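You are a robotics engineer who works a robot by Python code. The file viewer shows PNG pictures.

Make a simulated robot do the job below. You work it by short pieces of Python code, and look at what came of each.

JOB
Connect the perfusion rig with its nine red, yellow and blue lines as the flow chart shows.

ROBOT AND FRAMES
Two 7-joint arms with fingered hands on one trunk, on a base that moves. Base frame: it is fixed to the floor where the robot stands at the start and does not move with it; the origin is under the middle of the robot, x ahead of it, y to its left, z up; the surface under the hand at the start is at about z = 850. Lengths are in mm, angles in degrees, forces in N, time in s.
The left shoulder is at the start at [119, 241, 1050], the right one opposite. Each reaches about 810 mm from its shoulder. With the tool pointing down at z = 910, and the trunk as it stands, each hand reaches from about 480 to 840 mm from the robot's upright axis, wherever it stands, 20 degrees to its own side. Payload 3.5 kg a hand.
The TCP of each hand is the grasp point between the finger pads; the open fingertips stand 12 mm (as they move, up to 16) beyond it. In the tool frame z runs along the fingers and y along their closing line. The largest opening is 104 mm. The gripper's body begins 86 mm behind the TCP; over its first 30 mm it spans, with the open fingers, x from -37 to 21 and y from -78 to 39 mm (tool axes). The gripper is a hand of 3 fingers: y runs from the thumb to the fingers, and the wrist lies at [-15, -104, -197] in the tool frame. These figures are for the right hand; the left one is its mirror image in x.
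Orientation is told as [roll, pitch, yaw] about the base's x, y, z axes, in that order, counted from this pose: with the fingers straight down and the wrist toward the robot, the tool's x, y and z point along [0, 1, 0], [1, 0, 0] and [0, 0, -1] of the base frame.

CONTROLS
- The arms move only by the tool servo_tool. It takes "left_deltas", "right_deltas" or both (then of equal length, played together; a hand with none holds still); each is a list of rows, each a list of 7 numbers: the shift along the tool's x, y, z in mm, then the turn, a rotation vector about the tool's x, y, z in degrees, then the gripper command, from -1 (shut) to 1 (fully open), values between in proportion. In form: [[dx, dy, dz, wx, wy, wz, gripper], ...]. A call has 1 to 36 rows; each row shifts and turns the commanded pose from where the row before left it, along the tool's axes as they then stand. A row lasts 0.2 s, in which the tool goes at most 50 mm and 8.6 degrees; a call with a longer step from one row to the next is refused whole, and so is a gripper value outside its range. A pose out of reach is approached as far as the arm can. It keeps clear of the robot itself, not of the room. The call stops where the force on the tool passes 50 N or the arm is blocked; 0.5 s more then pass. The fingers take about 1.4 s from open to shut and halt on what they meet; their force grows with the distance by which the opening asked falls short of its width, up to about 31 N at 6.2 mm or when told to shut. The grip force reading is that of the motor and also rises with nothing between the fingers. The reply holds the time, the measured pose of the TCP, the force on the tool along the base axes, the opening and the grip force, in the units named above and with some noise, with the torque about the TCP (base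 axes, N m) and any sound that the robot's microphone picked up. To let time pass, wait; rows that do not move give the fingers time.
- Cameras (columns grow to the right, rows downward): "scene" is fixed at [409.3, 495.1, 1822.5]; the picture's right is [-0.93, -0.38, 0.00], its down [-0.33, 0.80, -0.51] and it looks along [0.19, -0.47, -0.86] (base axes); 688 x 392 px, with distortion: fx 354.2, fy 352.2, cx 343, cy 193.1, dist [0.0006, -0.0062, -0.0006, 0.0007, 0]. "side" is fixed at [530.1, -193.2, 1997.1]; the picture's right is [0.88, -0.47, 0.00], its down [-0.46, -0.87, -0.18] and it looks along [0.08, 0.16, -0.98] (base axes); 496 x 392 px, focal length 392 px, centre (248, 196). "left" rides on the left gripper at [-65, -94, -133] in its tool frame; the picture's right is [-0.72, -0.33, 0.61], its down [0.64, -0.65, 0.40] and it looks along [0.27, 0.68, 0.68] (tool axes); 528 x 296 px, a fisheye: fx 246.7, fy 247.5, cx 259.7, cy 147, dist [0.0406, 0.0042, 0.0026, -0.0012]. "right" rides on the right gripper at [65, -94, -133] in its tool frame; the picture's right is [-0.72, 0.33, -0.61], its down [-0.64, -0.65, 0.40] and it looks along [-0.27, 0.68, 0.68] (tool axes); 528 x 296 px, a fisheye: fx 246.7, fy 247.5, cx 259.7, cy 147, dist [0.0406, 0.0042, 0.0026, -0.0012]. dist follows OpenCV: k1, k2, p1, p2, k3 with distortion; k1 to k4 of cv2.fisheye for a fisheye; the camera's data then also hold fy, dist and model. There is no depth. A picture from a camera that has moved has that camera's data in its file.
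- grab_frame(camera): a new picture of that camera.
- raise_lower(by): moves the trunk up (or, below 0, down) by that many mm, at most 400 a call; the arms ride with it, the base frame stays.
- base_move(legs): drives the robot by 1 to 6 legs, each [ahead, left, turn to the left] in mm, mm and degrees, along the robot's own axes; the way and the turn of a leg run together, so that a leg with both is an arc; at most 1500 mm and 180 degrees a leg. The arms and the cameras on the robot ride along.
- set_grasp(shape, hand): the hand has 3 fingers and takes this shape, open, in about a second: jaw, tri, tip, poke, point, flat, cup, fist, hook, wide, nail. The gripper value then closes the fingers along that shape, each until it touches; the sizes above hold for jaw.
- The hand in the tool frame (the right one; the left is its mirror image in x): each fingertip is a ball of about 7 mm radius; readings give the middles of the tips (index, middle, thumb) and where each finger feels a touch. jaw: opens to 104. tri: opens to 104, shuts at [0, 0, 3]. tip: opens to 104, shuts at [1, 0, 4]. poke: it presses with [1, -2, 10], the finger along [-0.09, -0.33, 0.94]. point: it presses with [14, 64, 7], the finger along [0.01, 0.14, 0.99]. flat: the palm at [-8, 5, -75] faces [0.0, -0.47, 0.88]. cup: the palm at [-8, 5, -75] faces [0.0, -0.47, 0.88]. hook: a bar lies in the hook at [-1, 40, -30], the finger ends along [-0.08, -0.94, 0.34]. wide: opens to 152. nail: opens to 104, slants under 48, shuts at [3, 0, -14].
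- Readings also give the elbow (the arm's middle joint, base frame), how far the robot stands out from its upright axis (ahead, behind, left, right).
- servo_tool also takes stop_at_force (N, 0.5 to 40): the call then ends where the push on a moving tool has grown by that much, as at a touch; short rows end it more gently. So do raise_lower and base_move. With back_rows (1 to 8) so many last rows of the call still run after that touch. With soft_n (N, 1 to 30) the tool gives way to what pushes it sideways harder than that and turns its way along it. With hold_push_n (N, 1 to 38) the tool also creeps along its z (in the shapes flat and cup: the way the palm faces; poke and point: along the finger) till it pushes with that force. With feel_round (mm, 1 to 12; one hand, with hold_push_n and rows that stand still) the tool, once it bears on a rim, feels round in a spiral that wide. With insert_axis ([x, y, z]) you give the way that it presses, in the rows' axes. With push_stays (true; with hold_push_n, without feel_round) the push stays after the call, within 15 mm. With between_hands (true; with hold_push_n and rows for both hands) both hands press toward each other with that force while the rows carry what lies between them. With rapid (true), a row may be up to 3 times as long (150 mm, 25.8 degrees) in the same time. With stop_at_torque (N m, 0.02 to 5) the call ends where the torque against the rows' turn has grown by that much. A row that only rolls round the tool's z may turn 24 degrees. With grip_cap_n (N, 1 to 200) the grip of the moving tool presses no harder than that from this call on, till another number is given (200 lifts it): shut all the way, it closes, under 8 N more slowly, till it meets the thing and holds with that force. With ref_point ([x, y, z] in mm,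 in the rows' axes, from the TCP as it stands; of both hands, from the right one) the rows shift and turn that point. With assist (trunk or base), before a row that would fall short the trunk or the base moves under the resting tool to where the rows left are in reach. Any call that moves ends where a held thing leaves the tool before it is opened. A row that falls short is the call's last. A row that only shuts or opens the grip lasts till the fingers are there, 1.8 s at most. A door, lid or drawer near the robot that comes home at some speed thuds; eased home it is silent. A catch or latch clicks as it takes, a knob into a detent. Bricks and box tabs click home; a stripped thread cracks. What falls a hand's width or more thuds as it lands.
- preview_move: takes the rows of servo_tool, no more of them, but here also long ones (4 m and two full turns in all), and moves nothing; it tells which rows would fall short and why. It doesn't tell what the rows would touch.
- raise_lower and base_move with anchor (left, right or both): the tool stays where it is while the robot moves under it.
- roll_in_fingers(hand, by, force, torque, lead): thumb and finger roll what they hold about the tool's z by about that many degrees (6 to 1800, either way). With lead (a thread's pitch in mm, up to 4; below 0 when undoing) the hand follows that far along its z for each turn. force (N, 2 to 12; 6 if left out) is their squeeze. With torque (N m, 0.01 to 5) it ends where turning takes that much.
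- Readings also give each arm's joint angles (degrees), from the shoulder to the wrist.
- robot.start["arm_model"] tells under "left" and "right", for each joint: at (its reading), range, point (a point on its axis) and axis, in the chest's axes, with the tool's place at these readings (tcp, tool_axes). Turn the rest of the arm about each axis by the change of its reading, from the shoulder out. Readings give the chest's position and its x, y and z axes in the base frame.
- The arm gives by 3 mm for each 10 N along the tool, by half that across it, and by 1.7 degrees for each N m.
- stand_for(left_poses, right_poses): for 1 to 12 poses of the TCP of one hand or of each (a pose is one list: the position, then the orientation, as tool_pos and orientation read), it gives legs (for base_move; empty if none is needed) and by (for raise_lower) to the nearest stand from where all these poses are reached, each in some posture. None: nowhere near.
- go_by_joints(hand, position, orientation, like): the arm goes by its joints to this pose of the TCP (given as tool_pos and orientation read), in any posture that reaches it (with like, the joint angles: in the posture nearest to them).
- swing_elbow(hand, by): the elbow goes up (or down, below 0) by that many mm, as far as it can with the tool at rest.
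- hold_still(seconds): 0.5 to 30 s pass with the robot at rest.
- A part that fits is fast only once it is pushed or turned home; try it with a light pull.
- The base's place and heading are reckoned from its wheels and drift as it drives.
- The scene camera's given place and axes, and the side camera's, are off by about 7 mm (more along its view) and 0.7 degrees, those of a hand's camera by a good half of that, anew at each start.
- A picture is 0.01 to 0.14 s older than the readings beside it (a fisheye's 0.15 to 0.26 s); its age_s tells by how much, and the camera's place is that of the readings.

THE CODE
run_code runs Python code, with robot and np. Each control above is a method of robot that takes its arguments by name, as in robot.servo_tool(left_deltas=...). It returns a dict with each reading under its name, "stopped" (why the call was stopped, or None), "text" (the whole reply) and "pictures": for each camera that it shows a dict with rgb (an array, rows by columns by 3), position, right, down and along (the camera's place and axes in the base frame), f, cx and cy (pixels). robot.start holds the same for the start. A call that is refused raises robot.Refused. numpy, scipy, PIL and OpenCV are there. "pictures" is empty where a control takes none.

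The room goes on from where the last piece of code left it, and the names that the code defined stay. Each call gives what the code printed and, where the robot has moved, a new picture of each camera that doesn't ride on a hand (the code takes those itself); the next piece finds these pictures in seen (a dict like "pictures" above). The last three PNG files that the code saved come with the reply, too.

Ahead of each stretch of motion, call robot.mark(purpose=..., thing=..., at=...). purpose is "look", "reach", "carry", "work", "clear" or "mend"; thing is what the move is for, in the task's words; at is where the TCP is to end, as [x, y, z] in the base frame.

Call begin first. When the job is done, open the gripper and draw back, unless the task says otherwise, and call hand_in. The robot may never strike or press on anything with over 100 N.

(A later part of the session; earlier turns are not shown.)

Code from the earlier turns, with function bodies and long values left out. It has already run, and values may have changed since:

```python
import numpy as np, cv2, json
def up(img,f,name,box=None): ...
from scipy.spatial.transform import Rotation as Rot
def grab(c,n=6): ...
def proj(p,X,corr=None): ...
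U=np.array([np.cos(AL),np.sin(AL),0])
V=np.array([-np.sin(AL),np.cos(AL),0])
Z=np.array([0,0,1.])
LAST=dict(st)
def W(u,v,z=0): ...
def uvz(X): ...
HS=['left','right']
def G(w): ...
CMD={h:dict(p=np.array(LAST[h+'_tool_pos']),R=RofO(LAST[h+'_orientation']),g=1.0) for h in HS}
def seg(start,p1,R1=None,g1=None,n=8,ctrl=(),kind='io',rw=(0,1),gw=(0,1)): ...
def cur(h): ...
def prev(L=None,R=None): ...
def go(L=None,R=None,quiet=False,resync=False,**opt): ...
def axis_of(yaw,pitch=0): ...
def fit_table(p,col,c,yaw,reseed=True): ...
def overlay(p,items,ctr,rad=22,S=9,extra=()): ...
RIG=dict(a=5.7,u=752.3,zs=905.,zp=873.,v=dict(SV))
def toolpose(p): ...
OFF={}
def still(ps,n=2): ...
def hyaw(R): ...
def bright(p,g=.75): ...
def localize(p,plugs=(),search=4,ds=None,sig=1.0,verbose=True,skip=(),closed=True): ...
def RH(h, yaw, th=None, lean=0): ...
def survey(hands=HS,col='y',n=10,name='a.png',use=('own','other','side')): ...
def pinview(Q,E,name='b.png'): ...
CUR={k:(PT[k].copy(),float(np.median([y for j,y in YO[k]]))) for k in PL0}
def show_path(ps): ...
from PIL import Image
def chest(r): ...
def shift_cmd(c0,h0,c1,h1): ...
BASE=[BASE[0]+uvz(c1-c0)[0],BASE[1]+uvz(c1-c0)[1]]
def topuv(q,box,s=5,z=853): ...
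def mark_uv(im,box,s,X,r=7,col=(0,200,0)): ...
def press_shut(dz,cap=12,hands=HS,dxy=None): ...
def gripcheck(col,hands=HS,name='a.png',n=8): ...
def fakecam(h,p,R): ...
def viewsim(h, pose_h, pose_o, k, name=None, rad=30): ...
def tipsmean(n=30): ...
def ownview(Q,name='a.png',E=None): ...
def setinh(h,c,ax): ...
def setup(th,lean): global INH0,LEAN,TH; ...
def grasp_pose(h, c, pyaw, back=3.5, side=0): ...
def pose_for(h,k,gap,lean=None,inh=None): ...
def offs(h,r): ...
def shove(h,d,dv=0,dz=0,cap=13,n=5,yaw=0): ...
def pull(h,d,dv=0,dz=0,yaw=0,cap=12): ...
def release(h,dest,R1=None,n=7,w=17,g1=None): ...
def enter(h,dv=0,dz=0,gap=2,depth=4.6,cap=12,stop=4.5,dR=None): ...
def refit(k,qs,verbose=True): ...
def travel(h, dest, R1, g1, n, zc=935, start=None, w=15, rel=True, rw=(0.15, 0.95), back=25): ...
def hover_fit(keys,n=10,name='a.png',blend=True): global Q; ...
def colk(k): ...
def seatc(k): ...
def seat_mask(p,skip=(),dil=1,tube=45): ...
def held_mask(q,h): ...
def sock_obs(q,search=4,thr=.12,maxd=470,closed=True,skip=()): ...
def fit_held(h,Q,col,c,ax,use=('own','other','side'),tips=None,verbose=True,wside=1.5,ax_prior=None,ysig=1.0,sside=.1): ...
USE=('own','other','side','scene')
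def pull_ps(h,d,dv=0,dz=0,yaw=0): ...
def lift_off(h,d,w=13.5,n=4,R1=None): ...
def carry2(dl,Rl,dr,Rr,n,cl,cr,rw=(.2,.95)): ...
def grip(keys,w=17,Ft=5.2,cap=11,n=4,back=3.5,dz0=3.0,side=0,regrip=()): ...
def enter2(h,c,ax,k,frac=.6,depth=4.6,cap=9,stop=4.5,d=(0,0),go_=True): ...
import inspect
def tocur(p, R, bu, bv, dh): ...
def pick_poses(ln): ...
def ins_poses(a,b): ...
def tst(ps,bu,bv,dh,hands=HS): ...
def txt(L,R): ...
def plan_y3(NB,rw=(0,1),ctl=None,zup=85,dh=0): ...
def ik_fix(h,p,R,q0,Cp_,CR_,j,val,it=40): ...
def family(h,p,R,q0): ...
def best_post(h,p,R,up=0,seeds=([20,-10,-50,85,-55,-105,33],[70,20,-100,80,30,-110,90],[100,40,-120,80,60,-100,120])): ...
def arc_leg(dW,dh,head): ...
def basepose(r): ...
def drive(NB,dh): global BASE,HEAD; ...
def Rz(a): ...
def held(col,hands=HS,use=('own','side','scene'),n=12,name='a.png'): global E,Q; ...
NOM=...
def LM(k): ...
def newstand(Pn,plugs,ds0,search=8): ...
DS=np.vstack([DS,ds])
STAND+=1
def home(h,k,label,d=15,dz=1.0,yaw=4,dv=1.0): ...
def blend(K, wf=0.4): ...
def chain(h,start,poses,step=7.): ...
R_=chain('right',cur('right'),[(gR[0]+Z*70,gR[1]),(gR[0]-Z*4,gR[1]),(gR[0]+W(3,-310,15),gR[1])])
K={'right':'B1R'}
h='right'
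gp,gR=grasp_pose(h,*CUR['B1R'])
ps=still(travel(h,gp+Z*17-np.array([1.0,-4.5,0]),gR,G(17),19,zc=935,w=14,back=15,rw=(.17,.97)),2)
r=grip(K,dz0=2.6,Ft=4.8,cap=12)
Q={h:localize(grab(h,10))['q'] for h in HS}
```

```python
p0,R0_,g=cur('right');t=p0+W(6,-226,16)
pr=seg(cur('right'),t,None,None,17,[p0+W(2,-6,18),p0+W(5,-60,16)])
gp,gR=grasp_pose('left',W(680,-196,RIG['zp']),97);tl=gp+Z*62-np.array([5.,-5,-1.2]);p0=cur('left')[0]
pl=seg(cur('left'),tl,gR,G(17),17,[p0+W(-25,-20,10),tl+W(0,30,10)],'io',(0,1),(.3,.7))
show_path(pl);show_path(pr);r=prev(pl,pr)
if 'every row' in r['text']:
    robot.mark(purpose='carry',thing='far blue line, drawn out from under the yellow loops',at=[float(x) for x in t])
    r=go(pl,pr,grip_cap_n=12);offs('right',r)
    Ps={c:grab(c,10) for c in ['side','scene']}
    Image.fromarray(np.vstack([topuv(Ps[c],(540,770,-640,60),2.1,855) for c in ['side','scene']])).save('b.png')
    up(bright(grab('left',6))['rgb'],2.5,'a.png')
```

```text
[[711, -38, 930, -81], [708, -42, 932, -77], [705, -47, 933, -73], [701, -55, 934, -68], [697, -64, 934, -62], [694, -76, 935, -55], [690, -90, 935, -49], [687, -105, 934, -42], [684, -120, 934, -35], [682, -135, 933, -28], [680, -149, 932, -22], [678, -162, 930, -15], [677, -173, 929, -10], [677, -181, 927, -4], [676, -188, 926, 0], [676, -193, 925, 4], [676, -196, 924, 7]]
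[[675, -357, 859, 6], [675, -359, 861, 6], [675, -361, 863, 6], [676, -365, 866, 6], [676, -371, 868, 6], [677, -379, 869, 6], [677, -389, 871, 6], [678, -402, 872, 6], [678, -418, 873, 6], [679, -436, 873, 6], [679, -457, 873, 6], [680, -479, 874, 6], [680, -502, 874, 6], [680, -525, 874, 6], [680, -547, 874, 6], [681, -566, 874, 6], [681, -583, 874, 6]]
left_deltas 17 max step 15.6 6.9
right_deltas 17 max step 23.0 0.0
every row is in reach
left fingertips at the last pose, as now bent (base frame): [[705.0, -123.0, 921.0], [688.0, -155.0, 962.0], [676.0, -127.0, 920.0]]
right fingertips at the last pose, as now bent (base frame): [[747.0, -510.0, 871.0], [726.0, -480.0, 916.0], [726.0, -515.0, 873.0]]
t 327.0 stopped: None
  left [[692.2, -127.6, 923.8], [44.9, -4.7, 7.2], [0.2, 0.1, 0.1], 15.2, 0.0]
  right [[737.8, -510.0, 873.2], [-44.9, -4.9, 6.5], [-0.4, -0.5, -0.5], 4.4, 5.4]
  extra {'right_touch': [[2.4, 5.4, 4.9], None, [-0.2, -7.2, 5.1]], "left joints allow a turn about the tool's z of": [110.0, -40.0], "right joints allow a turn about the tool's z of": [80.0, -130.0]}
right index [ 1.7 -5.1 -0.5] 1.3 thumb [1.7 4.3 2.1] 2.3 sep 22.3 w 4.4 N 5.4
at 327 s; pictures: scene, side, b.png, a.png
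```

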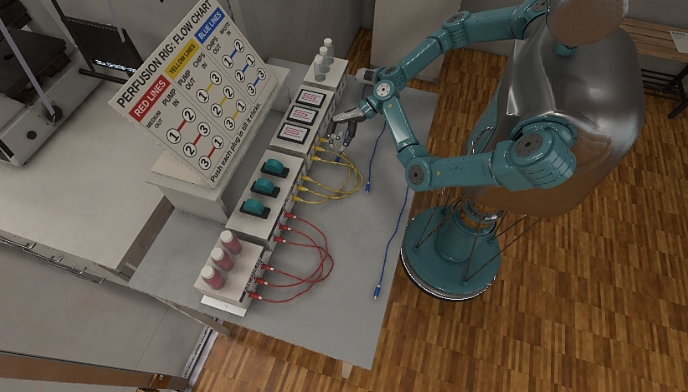

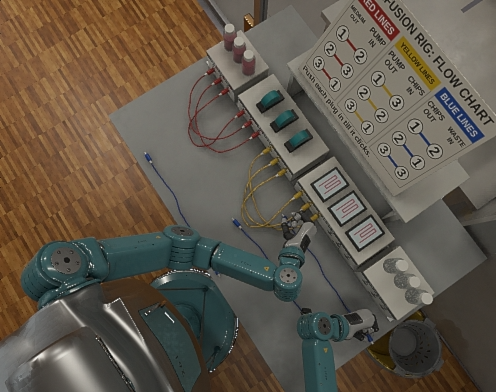

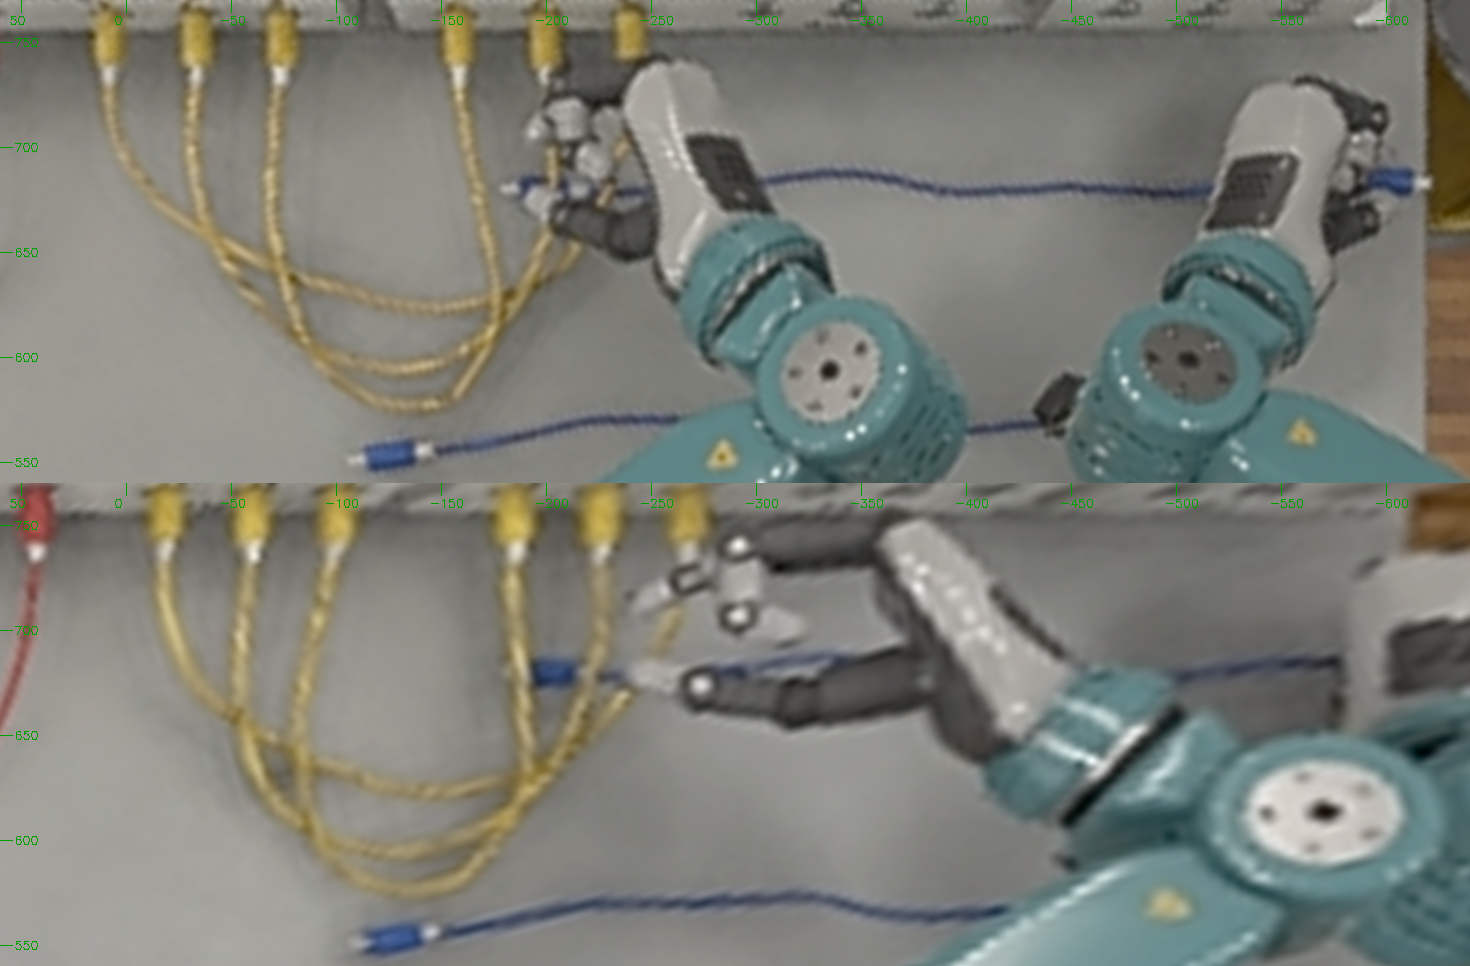

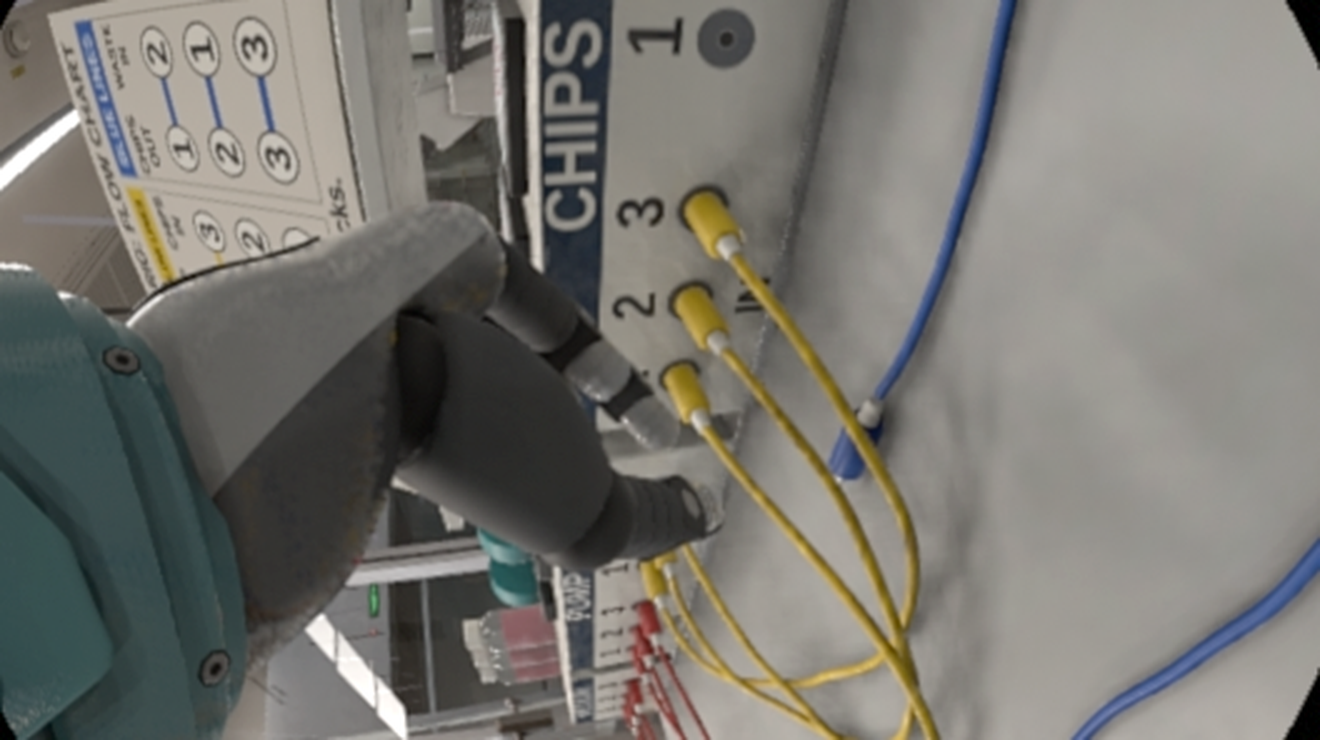

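```python
s=txt(seg(cur('left'),CMD['left']['p']-Z*68,None,None,5),None);print(s)
robot.mark(purpose='carry',thing='far blue line, drawn out from under the yellow loops',at=[float(x) for x in CMD['right']['p']-V*85])
r=drive((BASE[0],BASE[1]-85),0);offs('right',r)
Pn={h:grab(h,10) for h in HS}
ds,Q=newstand(Pn,{},DS[STAND],search=7)
DS=np.vstack([DS,ds]);STAND+=1
for h in HS: OFF[h]=toolpose(Q[h])[0]-CMD[h]['p'];print(h,OFF[h].round(1))
Ps={c:grab(c,12) for c in ['side','scene']}
CUR['B1L']=(W(681,-284,RIG['zp']),95)
f=fit_table(Q['left'],'b',*CUR['B1L']);print(uvz(f[0]),f[1:]);CUR['B1L']=(f[0],f[1])
refit('B1L',[(Ps['side'],None),(Ps['scene'],None)])
Image.fromarray(np.hstack([cv2.resize(overlay(bright(q),[(f[0],axis_of(f[1]))],proj(q,f[0]),rad,int(250/rad)),(500,500)) for q,rad in ((Q['left'],30),(Ps['side'],14),(Ps['scene'],14))])).save('a.png')
```

```text
ok
leg [  0.1 -85.    0. ]
t 328.3 stopped: None
  left [[698.6, -209.9, 922.9], [44.9, -4.6, 7.1], [0.4, 0.3, -0.5], 15.2, 0.1]
  right [[745.2, -593.7, 873.4], [-44.5, -4.7, 6.4], [0.4, -0.3, -0.9], 4.1, 5.2]
  extra {'right_touch': [[1.7, 5.1, 5.2], None, [0.0, -7.4, 4.7]]}
base [ 138.8 -380.4] 5.72 [175.1, -361.8, 5.6] {'left': array([-1.8, -0.7, -1. ]), 'right': array([ 1.5, -0.5, -0.1])}
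right index [ 0.1 -3.9  1.7] 1.6 thumb [1.9 5.4 1.9] 2.2 sep 22.1 w 4.1 N 5.2
left dv [-0.18  2.93 -0.47 -0.13 -0.02  0.06] {'SCI3': [0.51, 0.11, 0.3], 'CO1': [0.03, -0.02, 0.13], 'CO2': [0.0, 0.0, 0.14], 'CO3': [-0.09, 0.0, 0.14]}
nothing seen
ds [ 6.22  0.7  -0.39] dv [-0.04  0.   -0.64 -0.08  0.01  0.02  0.    0.    0.    0.    0.    0.  ] rms 0.47
left [ 4.  -6.2 -0.8]
right [ 0.2 -3.6 -1.3]
[ 678.6945503  -282.32570367  856.63213938] (np.float64(94.56920300756411), np.float64(0.8401997912951454))
B1L side [ 679.5 -283.7  856.6] 96.1 0.88
B1L scene [ 678.8 -283.3  856.6] 96.7 1.05
at 328 s; pictures: scene, side, a.png
```

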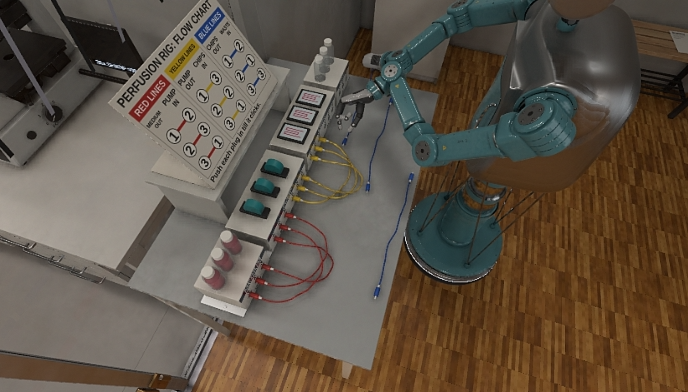

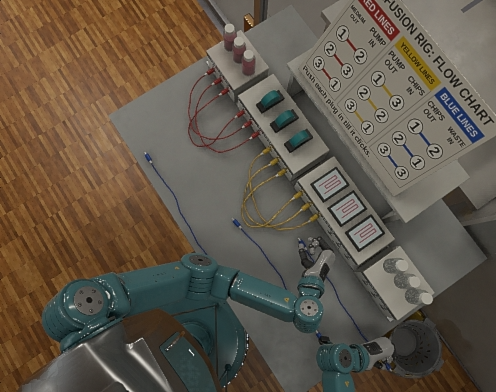

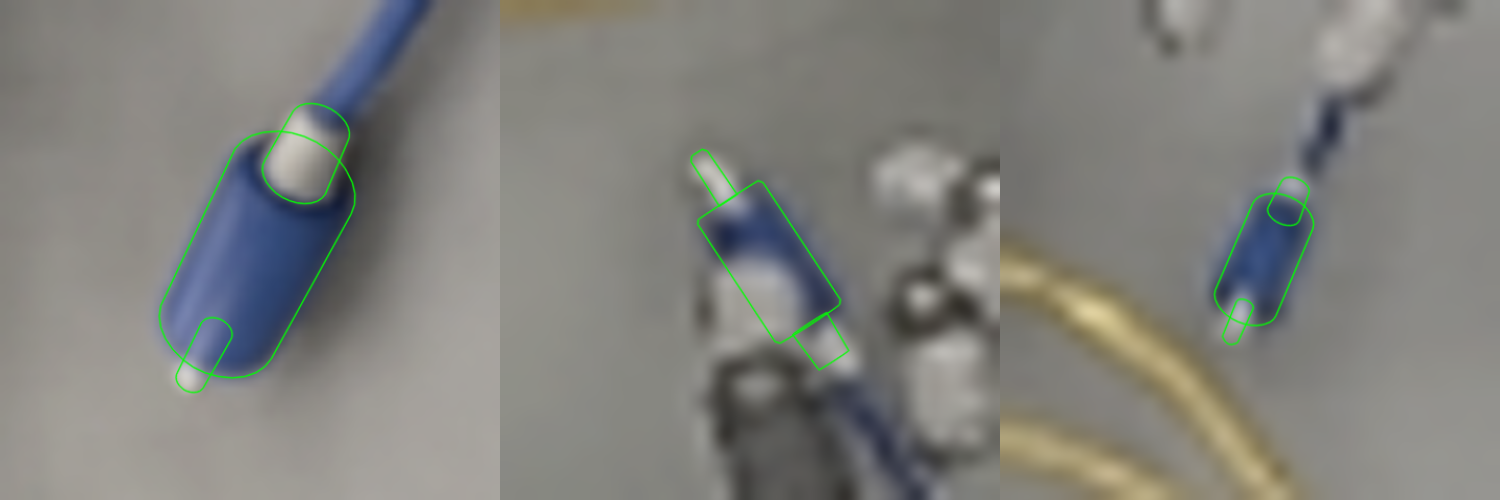

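```python
CUR['B1L']=(W(678.8,-282.7,RIG['zp']),95.4);K={'left':'B1L'}
robot.mark(purpose='reach',thing='left plug of the far blue line',at=[float(x) for x in CUR['B1L'][0]-OFF['left']])
r=grip(K,dz0=2.4,Ft=4.8,cap=12,n=8)
Q={h:localize(grab(h,10))['q'] for h in HS};ownview(Q);print(r['left_joint angles'])
```

```text
left press 4.89 [None, None, [-1.4, -19.0, 12.4]] [[-0.9, 15.4, 4.5], [9.2, -4.0, -46.5], [2.3, -16.0, 3.3]]
t 332.7 None
left F [-0.71, 0.06, 5.8] [[-2.1, 8.3, 4.2], [8.8, -3.2, -55.1], [1.9, -11.7, 3.2]]
left index [-2.6 -1.5  2.4] 3.7 thumb [-3.3  3.5  1. ] 2.7 sep 20.4 w 8.2 N 12.5
left dv [-0.62 -3.21  0.52 -0.01 -0.02 -0.02] {'CO2': [0.05, 0.09, 0.14], 'CO3': [-0.05, -0.11, 0.14]}
nothing seen
[48.1, -2.7, -68.6, 65.5, -20.4, -98.1, 43.1]
at 333 s; pictures: scene, side, a.png
```

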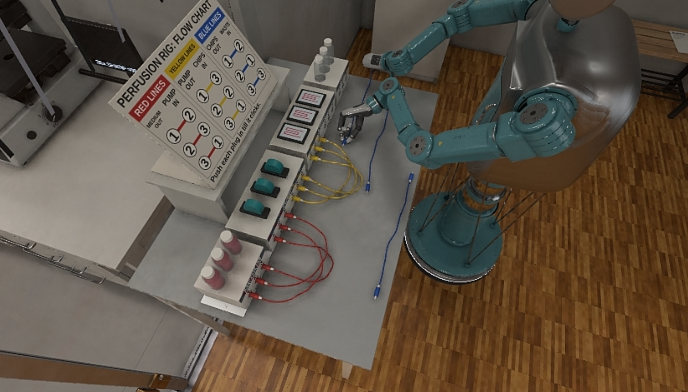

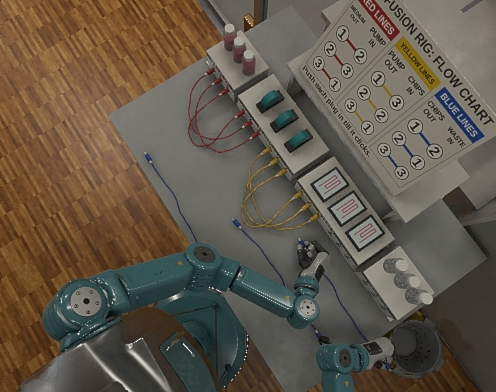

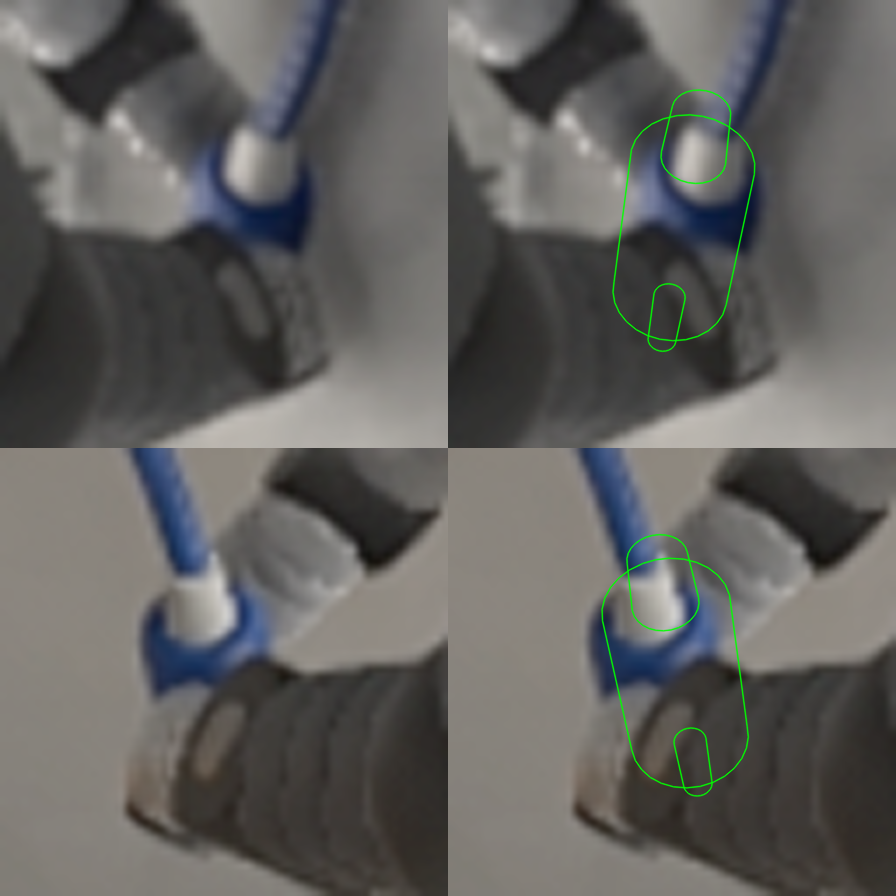

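```python
TG={'left':'CO3','right':'W3'}
INH={'left':(np.array([1.2,-1.4,7.6]),NOM['left'][1]),'right':(np.array([-1.8,-.4,8.4]),NOM['right'][1])}
OFFI={'left':np.array([5.3,-7.5,-1.4]),'right':np.array([1.6,-5.6,0.0])}
d={h:pose_for(h,TG[h],8.5) for h in HS};dl,dr=d['left'][0]-OFFI['left'],d['right'][0]-OFFI['right']
pL,pR=cur('left')[0],cur('right')[0]
pl,pr=carry2(dl,d['left'][1],dr,d['right'][1],20,[pL+W(0,-8,70),W(655,-350,965),dl+W(-25,0,35)],[pR+W(0,14,58),W(660,-580,965),dr+W(-25,0,35)],rw=(.1,.88))
if txt(pl,pr)=='ok':
    robot.mark(purpose='carry',thing='blue line to CHIPS OUT 3 and WASTE IN 3',at=[float(x) for x in dl])
    r=go(pl,pr,grip_cap_n=12)
    for h in HS: offs(h,r)
    Pn={h:grab(h,10) for h in HS};ds,_=newstand(Pn,{},DS[STAND],search=5);DS[STAND]=ds
    Q,E,Ln=survey(HS,'b',n=14,use=USE);pinview(Q,E)
```

```text
[[676, -283, 867, 5], [675, -285, 876, 5], [675, -288, 885, 5], [674, -292, 896, 0], [673, -298, 906, -6], [672, -305, 915, -12], [672, -312, 923, -19], [672, -321, 930, -26], [672, -329, 935, -33], [674, -338, 937, -41], [677, -346, 938, -48], [680, -353, 936, -55], [685, -359, 933, -62], [690, -364, 928, -69], [695, -368, 923, -75], [700, -370, 917, -81], [705, -372, 912, -84], [709, -373, 906, -84], [712, -373, 902, -84], [715, -373, 898, -84]]
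[[680, -664, 880, 6], [679, -661, 887, 6], [679, -657, 896, 6], [678, -651, 904, 12], [677, -644, 913, 17], [676, -635, 920, 24], [676, -625, 927, 30], [676, -614, 933, 37], [676, -602, 936, 45], [678, -591, 938, 52], [681, -580, 938, 59], [684, -570, 936, 67], [688, -561, 932, 74], [693, -554, 927, 81], [698, -549, 922, 87], [703, -545, 916, 93], [707, -542, 910, 96], [711, -540, 905, 96], [715, -540, 900, 96], [718, -539, 896, 96]]
spacing [381, 376, 368, 358, 345, 330, 312, 292, 272, 252, 233, 216, 202, 190, 180, 174, 170, 167, 166, 166]
apex u [630, 622, 613, 602, 590, 578, 566, 556, 548, 541, 538, 536, 536, 538, 541, 544, 548, 552, 555, 558]
left_deltas 22 max step 11.6 7.4
right_deltas 22 max step 12.3 7.4
every row is in reach
left fingertips at the last pose, as now bent (base frame): [[752.0, -308.0, 894.0], [716.0, -296.0, 942.0], [752.0, -287.0, 896.0]]
right fingertips at the last pose, as now bent (base frame): [[768.0, -454.0, 894.0], [735.0, -473.0, 943.0], [773.0, -475.0, 894.0]]
t 337.3 stopped: None
  left [[748.2, -299.4, 895.6], [45.4, -4.6, -84.2], [-0.4, -0.1, -0.3], 7.6, 4.9]
  right [[768.1, -463.6, 897.6], [-45.4, -5.1, 96.2], [0.0, 0.1, -0.4], 4.4, 5.2]
  extra {'left_mean force': [0.3, 0.0, 0.27], 'left_touch': [[-1.0, 3.9, 5.4], None, [0.3, -7.4, 4.1]], 'right_mean force': [-0.31, 0.23, -0.19], 'right_touch': [[1.7, 4.4, 5.0], None, [1.3, -6.5, 4.7]], "left joints allow a turn about the tool's z of": [30.0, -60.0], "right joints allow a turn about the tool's z of": [80.0, -30.0]}
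left index [ 0.1 -4.5  0.9] 0.9 thumb [-2.8  6.   1.1] 2.3 sep 22.3 w 7.6 N 4.9
right index [ 0.1 -4.6  1.5] 1.5 thumb [3.7 5.4 1. ] 2.8 sep 21.3 w 4.4 N 5.2
left dv [-2.7  -2.24 -1.69  0.02  0.01 -0.02] {'CO2': [-0.0, -0.0, 0.14], 'W2': [-0.02, 0.05, 0.25], 'W3': [0.05, -0.08, 0.25]}
right dv [-0.24 -0.12 -1.69 -0.01  0.    0.  ] {'CO3': [-0.01, -0.0, 0.25]}
ds [ 4.77 -0.48 -0.51] dv [-0.29  0.2  -1.68  0.01  0.04  0.    0.23 -0.25 -0.93 -0.04  0.02 -0.02] rms 0.57
left dv [-0.29  0.19 -1.67  0.01  0.04  0.  ] {'CO2': [0.02, -0.0, 0.14], 'W2': [-0.05, 0.05, 0.25], 'W3': [0.04, -0.05, 0.25]}
right dv [ 0.21 -0.24 -0.95 -0.05  0.02 -0.02] {'CO3': [-0.08, 0.02, 0.27]}
left rigid prediction [-10.3   0.3   0.6]
left in tool [ 1.6 -0.9  8.4] yaw -1.5 pitch 3.3 tips above axis 2.9 along -3.6 e 0.77 ['own', 'other', 'side', 'scene'] shifts [ 0.65  0.29  0.07  0.02 -0.03  0.17 -0.2   0.09]
   tip-socket CO3 [-9.5 -0.6  1.4] off [ 3.4 -7.2 -1. ]
right rigid prediction [-9.4 -2.   0.6]
right in tool [-1.7 -0.3  9.7] yaw 2.6 pitch 1.7 tips above axis 3.4 along -5.2 e 0.81 ['own', 'other', 'side', 'scene'] shifts [ 0.16 -0.03  0.02  0.07 -0.    0.16 -0.02  0.23]
   tip-socket W3 [-8.5 -0.8  0.1] off [ 0.9 -7.7  0.4]
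at 337 s; pictures: scene, side, a.png, b.png
```

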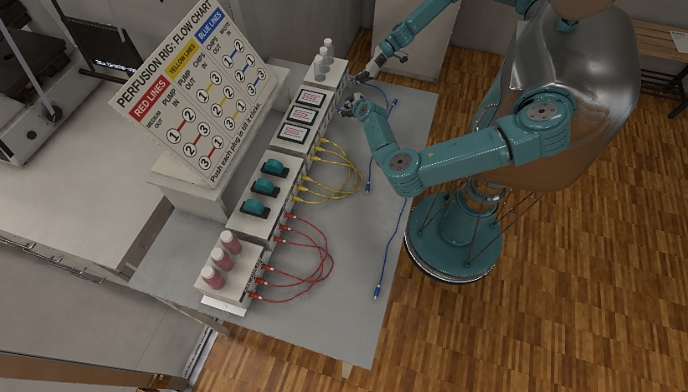

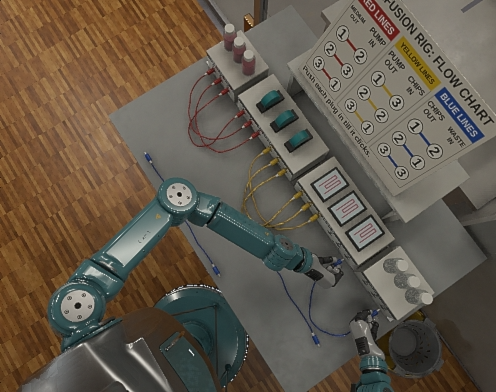

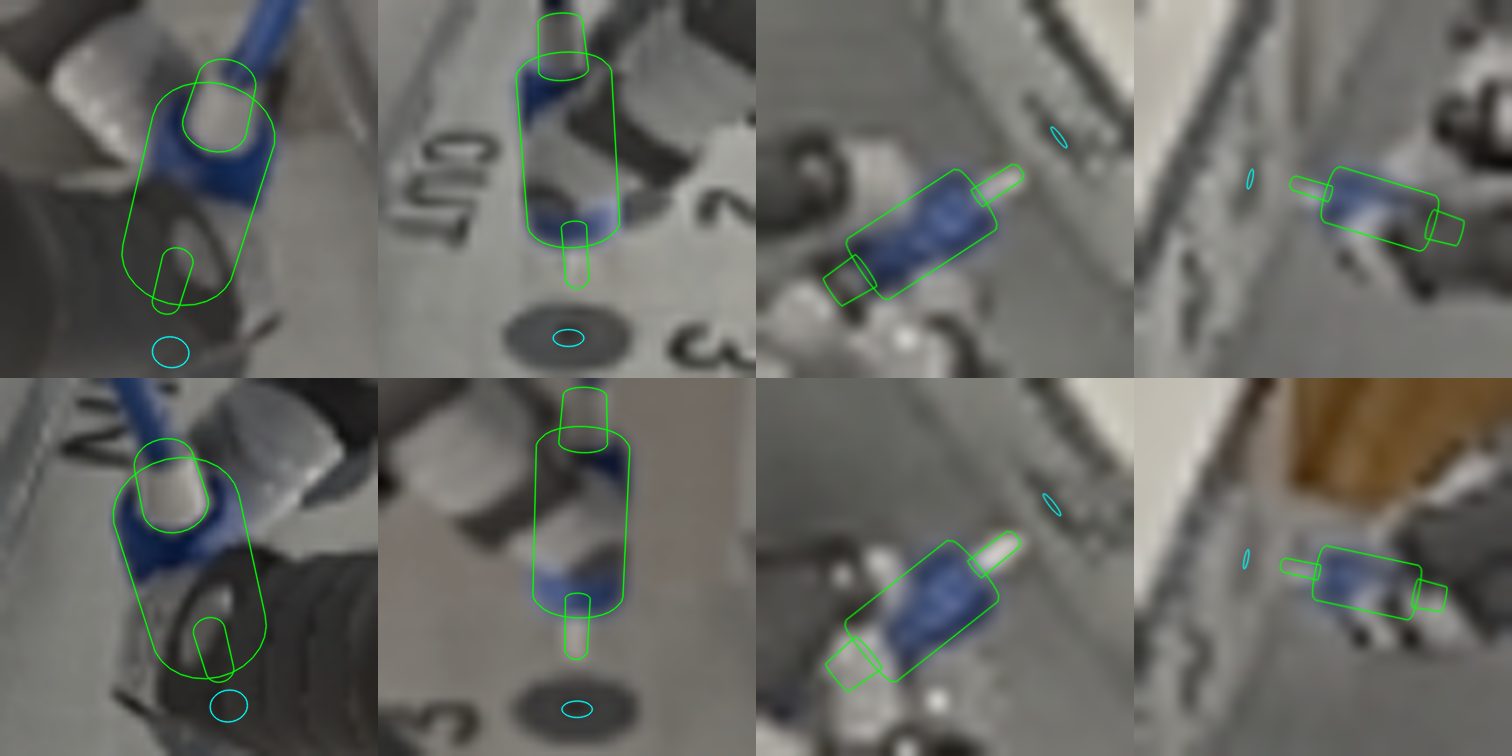

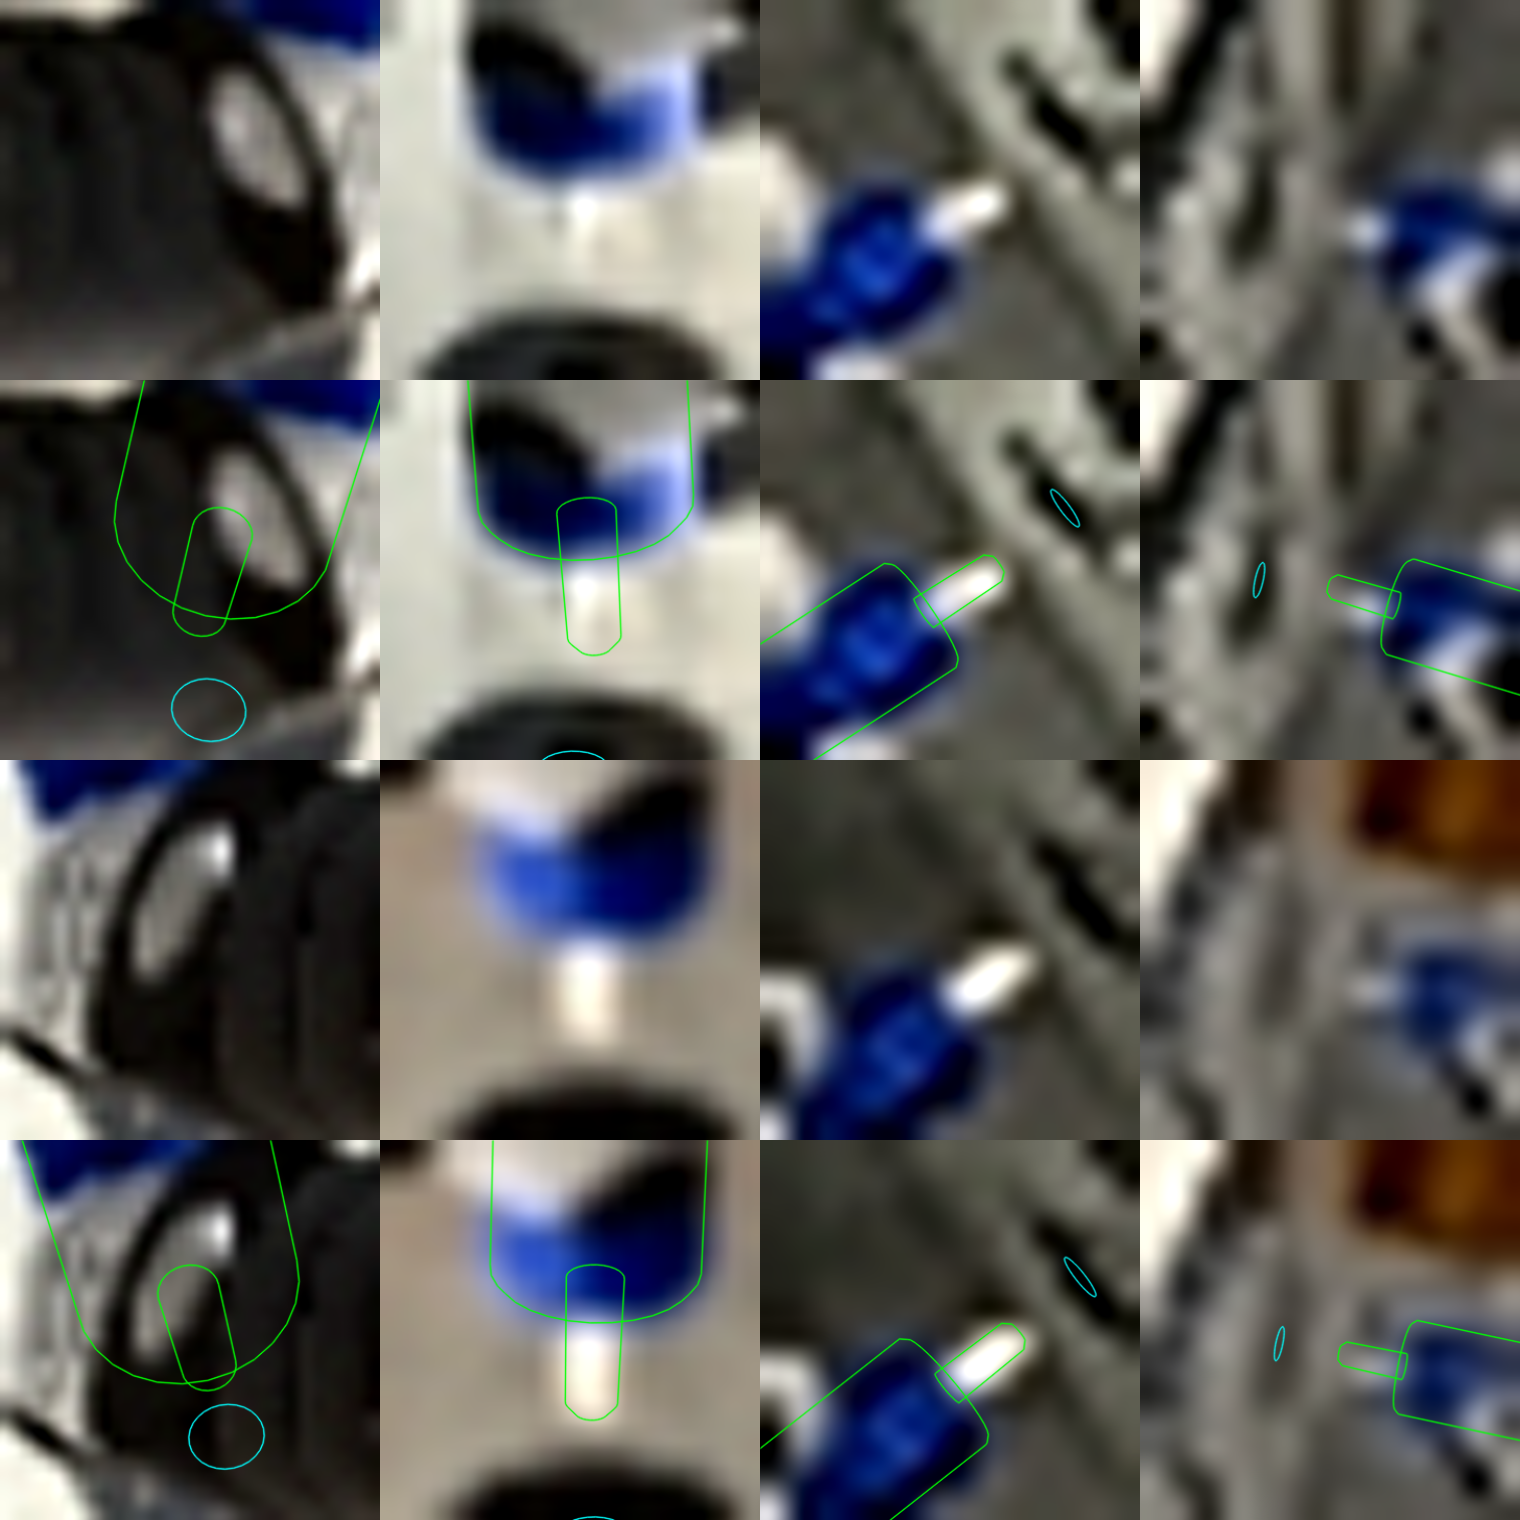

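```python
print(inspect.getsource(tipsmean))
tm=tipsmean(30);print(tm)
for h in HS:
    try: fit_held(h,Q,'b',*E[h],USE,tips=tm[h].tolist() if hasattr(tm[h],'tolist') else tm[h])
    except Exception as e: print(e)
ownview(Q,'a.png')
Image.fromarray(topuv(Q['side'],(500,770,-620,-200),3,855)).save('b.png')
```

```text
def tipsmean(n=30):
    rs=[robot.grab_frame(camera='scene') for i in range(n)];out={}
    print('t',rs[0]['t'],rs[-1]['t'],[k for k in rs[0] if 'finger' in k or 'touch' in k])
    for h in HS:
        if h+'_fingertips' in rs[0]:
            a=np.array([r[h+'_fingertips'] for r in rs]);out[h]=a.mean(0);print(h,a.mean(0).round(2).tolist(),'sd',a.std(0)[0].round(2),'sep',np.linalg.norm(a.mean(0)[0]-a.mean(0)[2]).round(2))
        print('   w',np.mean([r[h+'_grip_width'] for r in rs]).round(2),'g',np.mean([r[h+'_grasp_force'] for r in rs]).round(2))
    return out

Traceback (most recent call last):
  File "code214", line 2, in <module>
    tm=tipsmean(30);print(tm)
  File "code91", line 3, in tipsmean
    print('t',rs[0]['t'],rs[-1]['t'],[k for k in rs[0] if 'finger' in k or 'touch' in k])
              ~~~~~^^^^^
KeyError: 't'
at 337 s; pictures: none, as the robot has not moved
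```

```python
import re,ast
def tipsprev(n=24,hands=HS):
    A={h:[] for h in hands};B={h:[] for h in hands};rng=np.random.default_rng(1)
    for i in range(n):
        w=rng.normal(0,14,3);d=rng.uniform(-2,2,3)
        t=robot.preview_move(**{h+'_deltas':[[*map(float,d),*map(float,w),float(CMD[h]['g'])]] for h in hands})['text']
        for h in hands:
            if (h+' hand would fall short') in t: continue
            l=[x for x in t.split('\n') if x.startswith(h+' fingertips')][0];X=np.array(ast.literal_eval(l[l.find('[['):]))
            R=CMD[h]['R']@Rot.from_rotvec(np.radians(w)).as_matrix();B[h].append((X-CMD[h]['p']-CMD[h]['R']@d)@R)
    out={}
    for h in hands:
        b=np.array(B[h]);out[h]=b.mean(0);print(h,len(b),b.mean(0).round(2).tolist(),'sd',b.std(0).mean().round(2),'last',LAST[h+'_fingertips'])
    return out
tm=tipsprev()
for h in HS: fit_held(h,Q,'b',*E[h],USE,tips=tm[h].tolist())
ownview(Q,'a.png')
Image.fromarray(topuv(Q['side'],(500,770,-620,-200),3,855)).save('b.png')
```

```text
left 24 [[-1.12, 9.19, 3.93], [8.66, -1.7, -58.07], [1.79, -12.73, 2.88]] sd 0.28 last [[-1.1, 8.4, 4.5], [9.3, -1.8, -57.9], [3.1, -13.4, 3.0]]
right 24 [[2.01, 9.9, 3.14], [-8.74, -1.56, -57.72], [-1.96, -11.22, 2.43]] sd 0.35 last [[1.6, 9.0, 3.5], [-7.9, -2.6, -57.1], [-2.4, -11.9, 3.7]]
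left in tool [ 1.6 -0.9  8.4] yaw -1.6 pitch 3.5 tips above axis 2.8 along -4.3 e 0.78 ['own', 'other', 'side', 'scene'] shifts [ 0.63  0.28  0.08  0.01 -0.04  0.16 -0.2   0.09]
right in tool [-1.7 -0.2  9.7] yaw 2.7 pitch 1.8 tips above axis 3.7 along -6.0 e 0.8 ['own', 'other', 'side', 'scene'] shifts [ 0.09  0.02  0.02  0.06  0.01  0.17 -0.02  0.22]
at 337 s; pictures: scene, side, a.png, b.png
```

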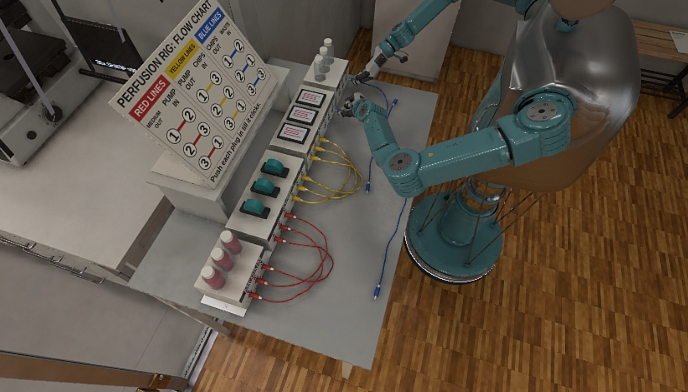

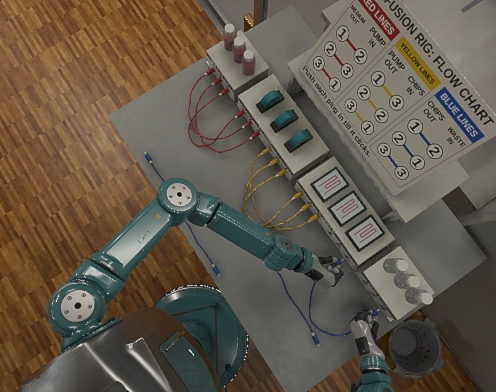

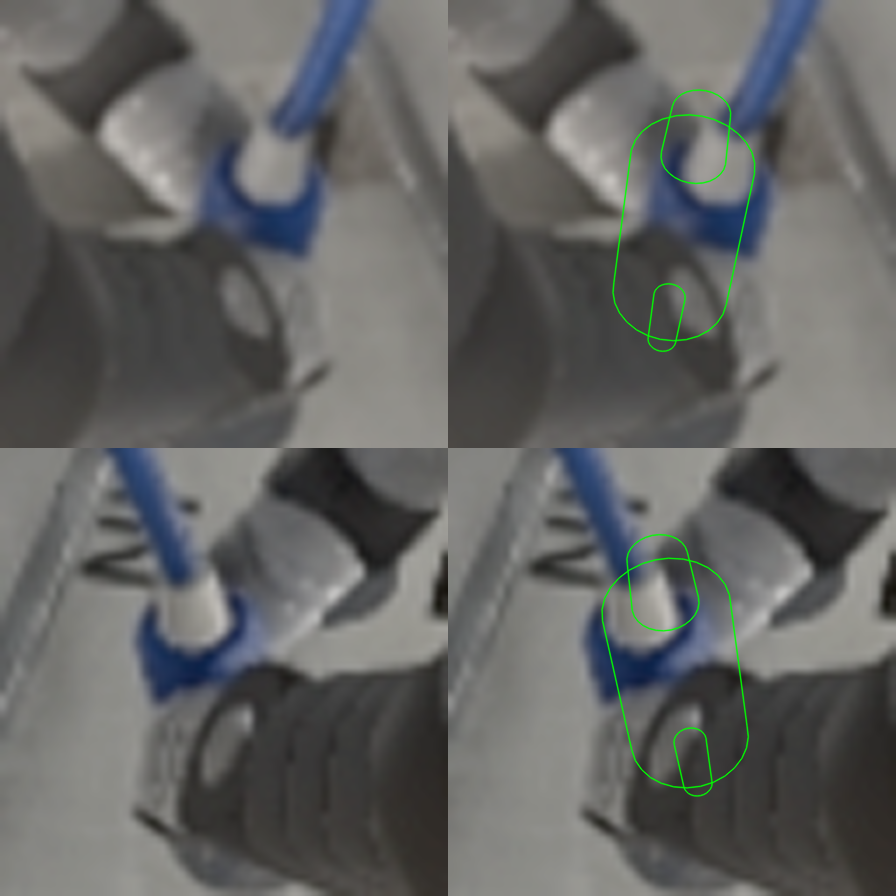

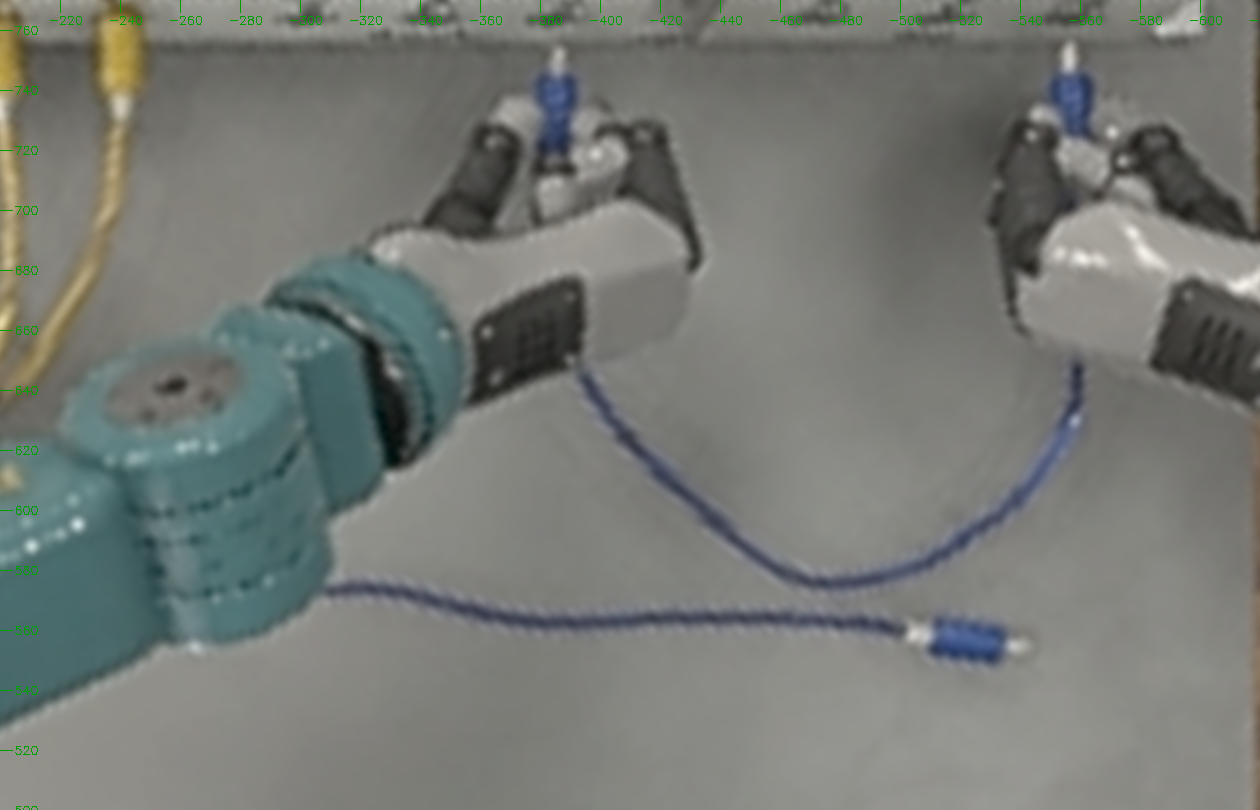

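```python
def regrip_here(hands,keys,back=5,dz0=2.5,Ft=4.6):
    ps={}
    for h in hands:
        c,ax=E[h];o,R=toolpose(Q[h]);yaw=np.degrees(np.arctan2(ax[1],ax[0]));c1=c-U*back;c1[2]=RIG['zp']-0.3
        Rt=RH(h,hyaw(CMD[h]['R']),lean=LEAN);dR=Rt@CMD[h]['R'].T
        t=CMD[h]['p']+(c1-dR@(c-o)-o);ps[h]=seg(cur(h),t,Rt,None,5,[t+Z*12]);c1[2]=RIG['zp'];CUR[keys[h]]=(c1,yaw)
    robot.mark(purpose='mend',thing='plug that sits too low in the fingers',at=[float(x) for x in t])
    r=go(ps.get('left'),ps.get('right'),quiet=True,grip_cap_n=12)
    print(r['stopped'],[(h,r[h+'_wrist_force']) for h in hands])
    if r['stopped']: return r
    return grip({h:keys[h] for h in hands},dz0=dz0,Ft=Ft,cap=12,regrip=hands)
r=regrip_here(HS,{'left':'B1L','right':'B1R'})
Q={h:localize(grab(h,10))['q'] for h in HS};ownview(Q)
```

```text
None [('left', [-0.6, 0.3, -0.8]), ('right', [-0.4, -0.3, 0.1])]
left press 3.61 [None, None, [-1.8, -18.4, 11.9]] [[0.2, 13.9, 4.3], [9.4, -3.3, -48.8], [1.1, -13.9, 2.4]]
right press 3.79 [None, None, [1.9, -17.8, 11.9]] [[0.6, 14.7, 4.5], [-8.9, -3.1, -48.5], [-2.7, -15.1, 2.4]]
t 343.0 None
left F [-0.18, 0.36, 4.04] [[-2.0, 7.9, 4.4], [9.0, -3.8, -53.4], [2.0, -13.0, 2.8]]
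left index [ 0.8 -2.   0.8] 0.2 thumb [-1.6  4.7  1.1] 1.5 sep 21.3 w 4.7 N 11.8
right F [-0.24, -0.32, 4.2] [[0.8, 9.4, 4.9], [-7.7, -4.0, -53.9], [-2.1, -11.7, 2.6]]
right index [-1.4 -4.5 -0.1] -0.7 thumb [1.1 4.  2.6] 2.3 sep 21.4 w 2.9 N 11.6
left dv [-0.24 -0.9  -0.35  0.    0.01 -0.03] {'CO2': [0.0, -0.01, 0.15]}
nothing seen
at 343 s; pictures: scene, side, a.png
```

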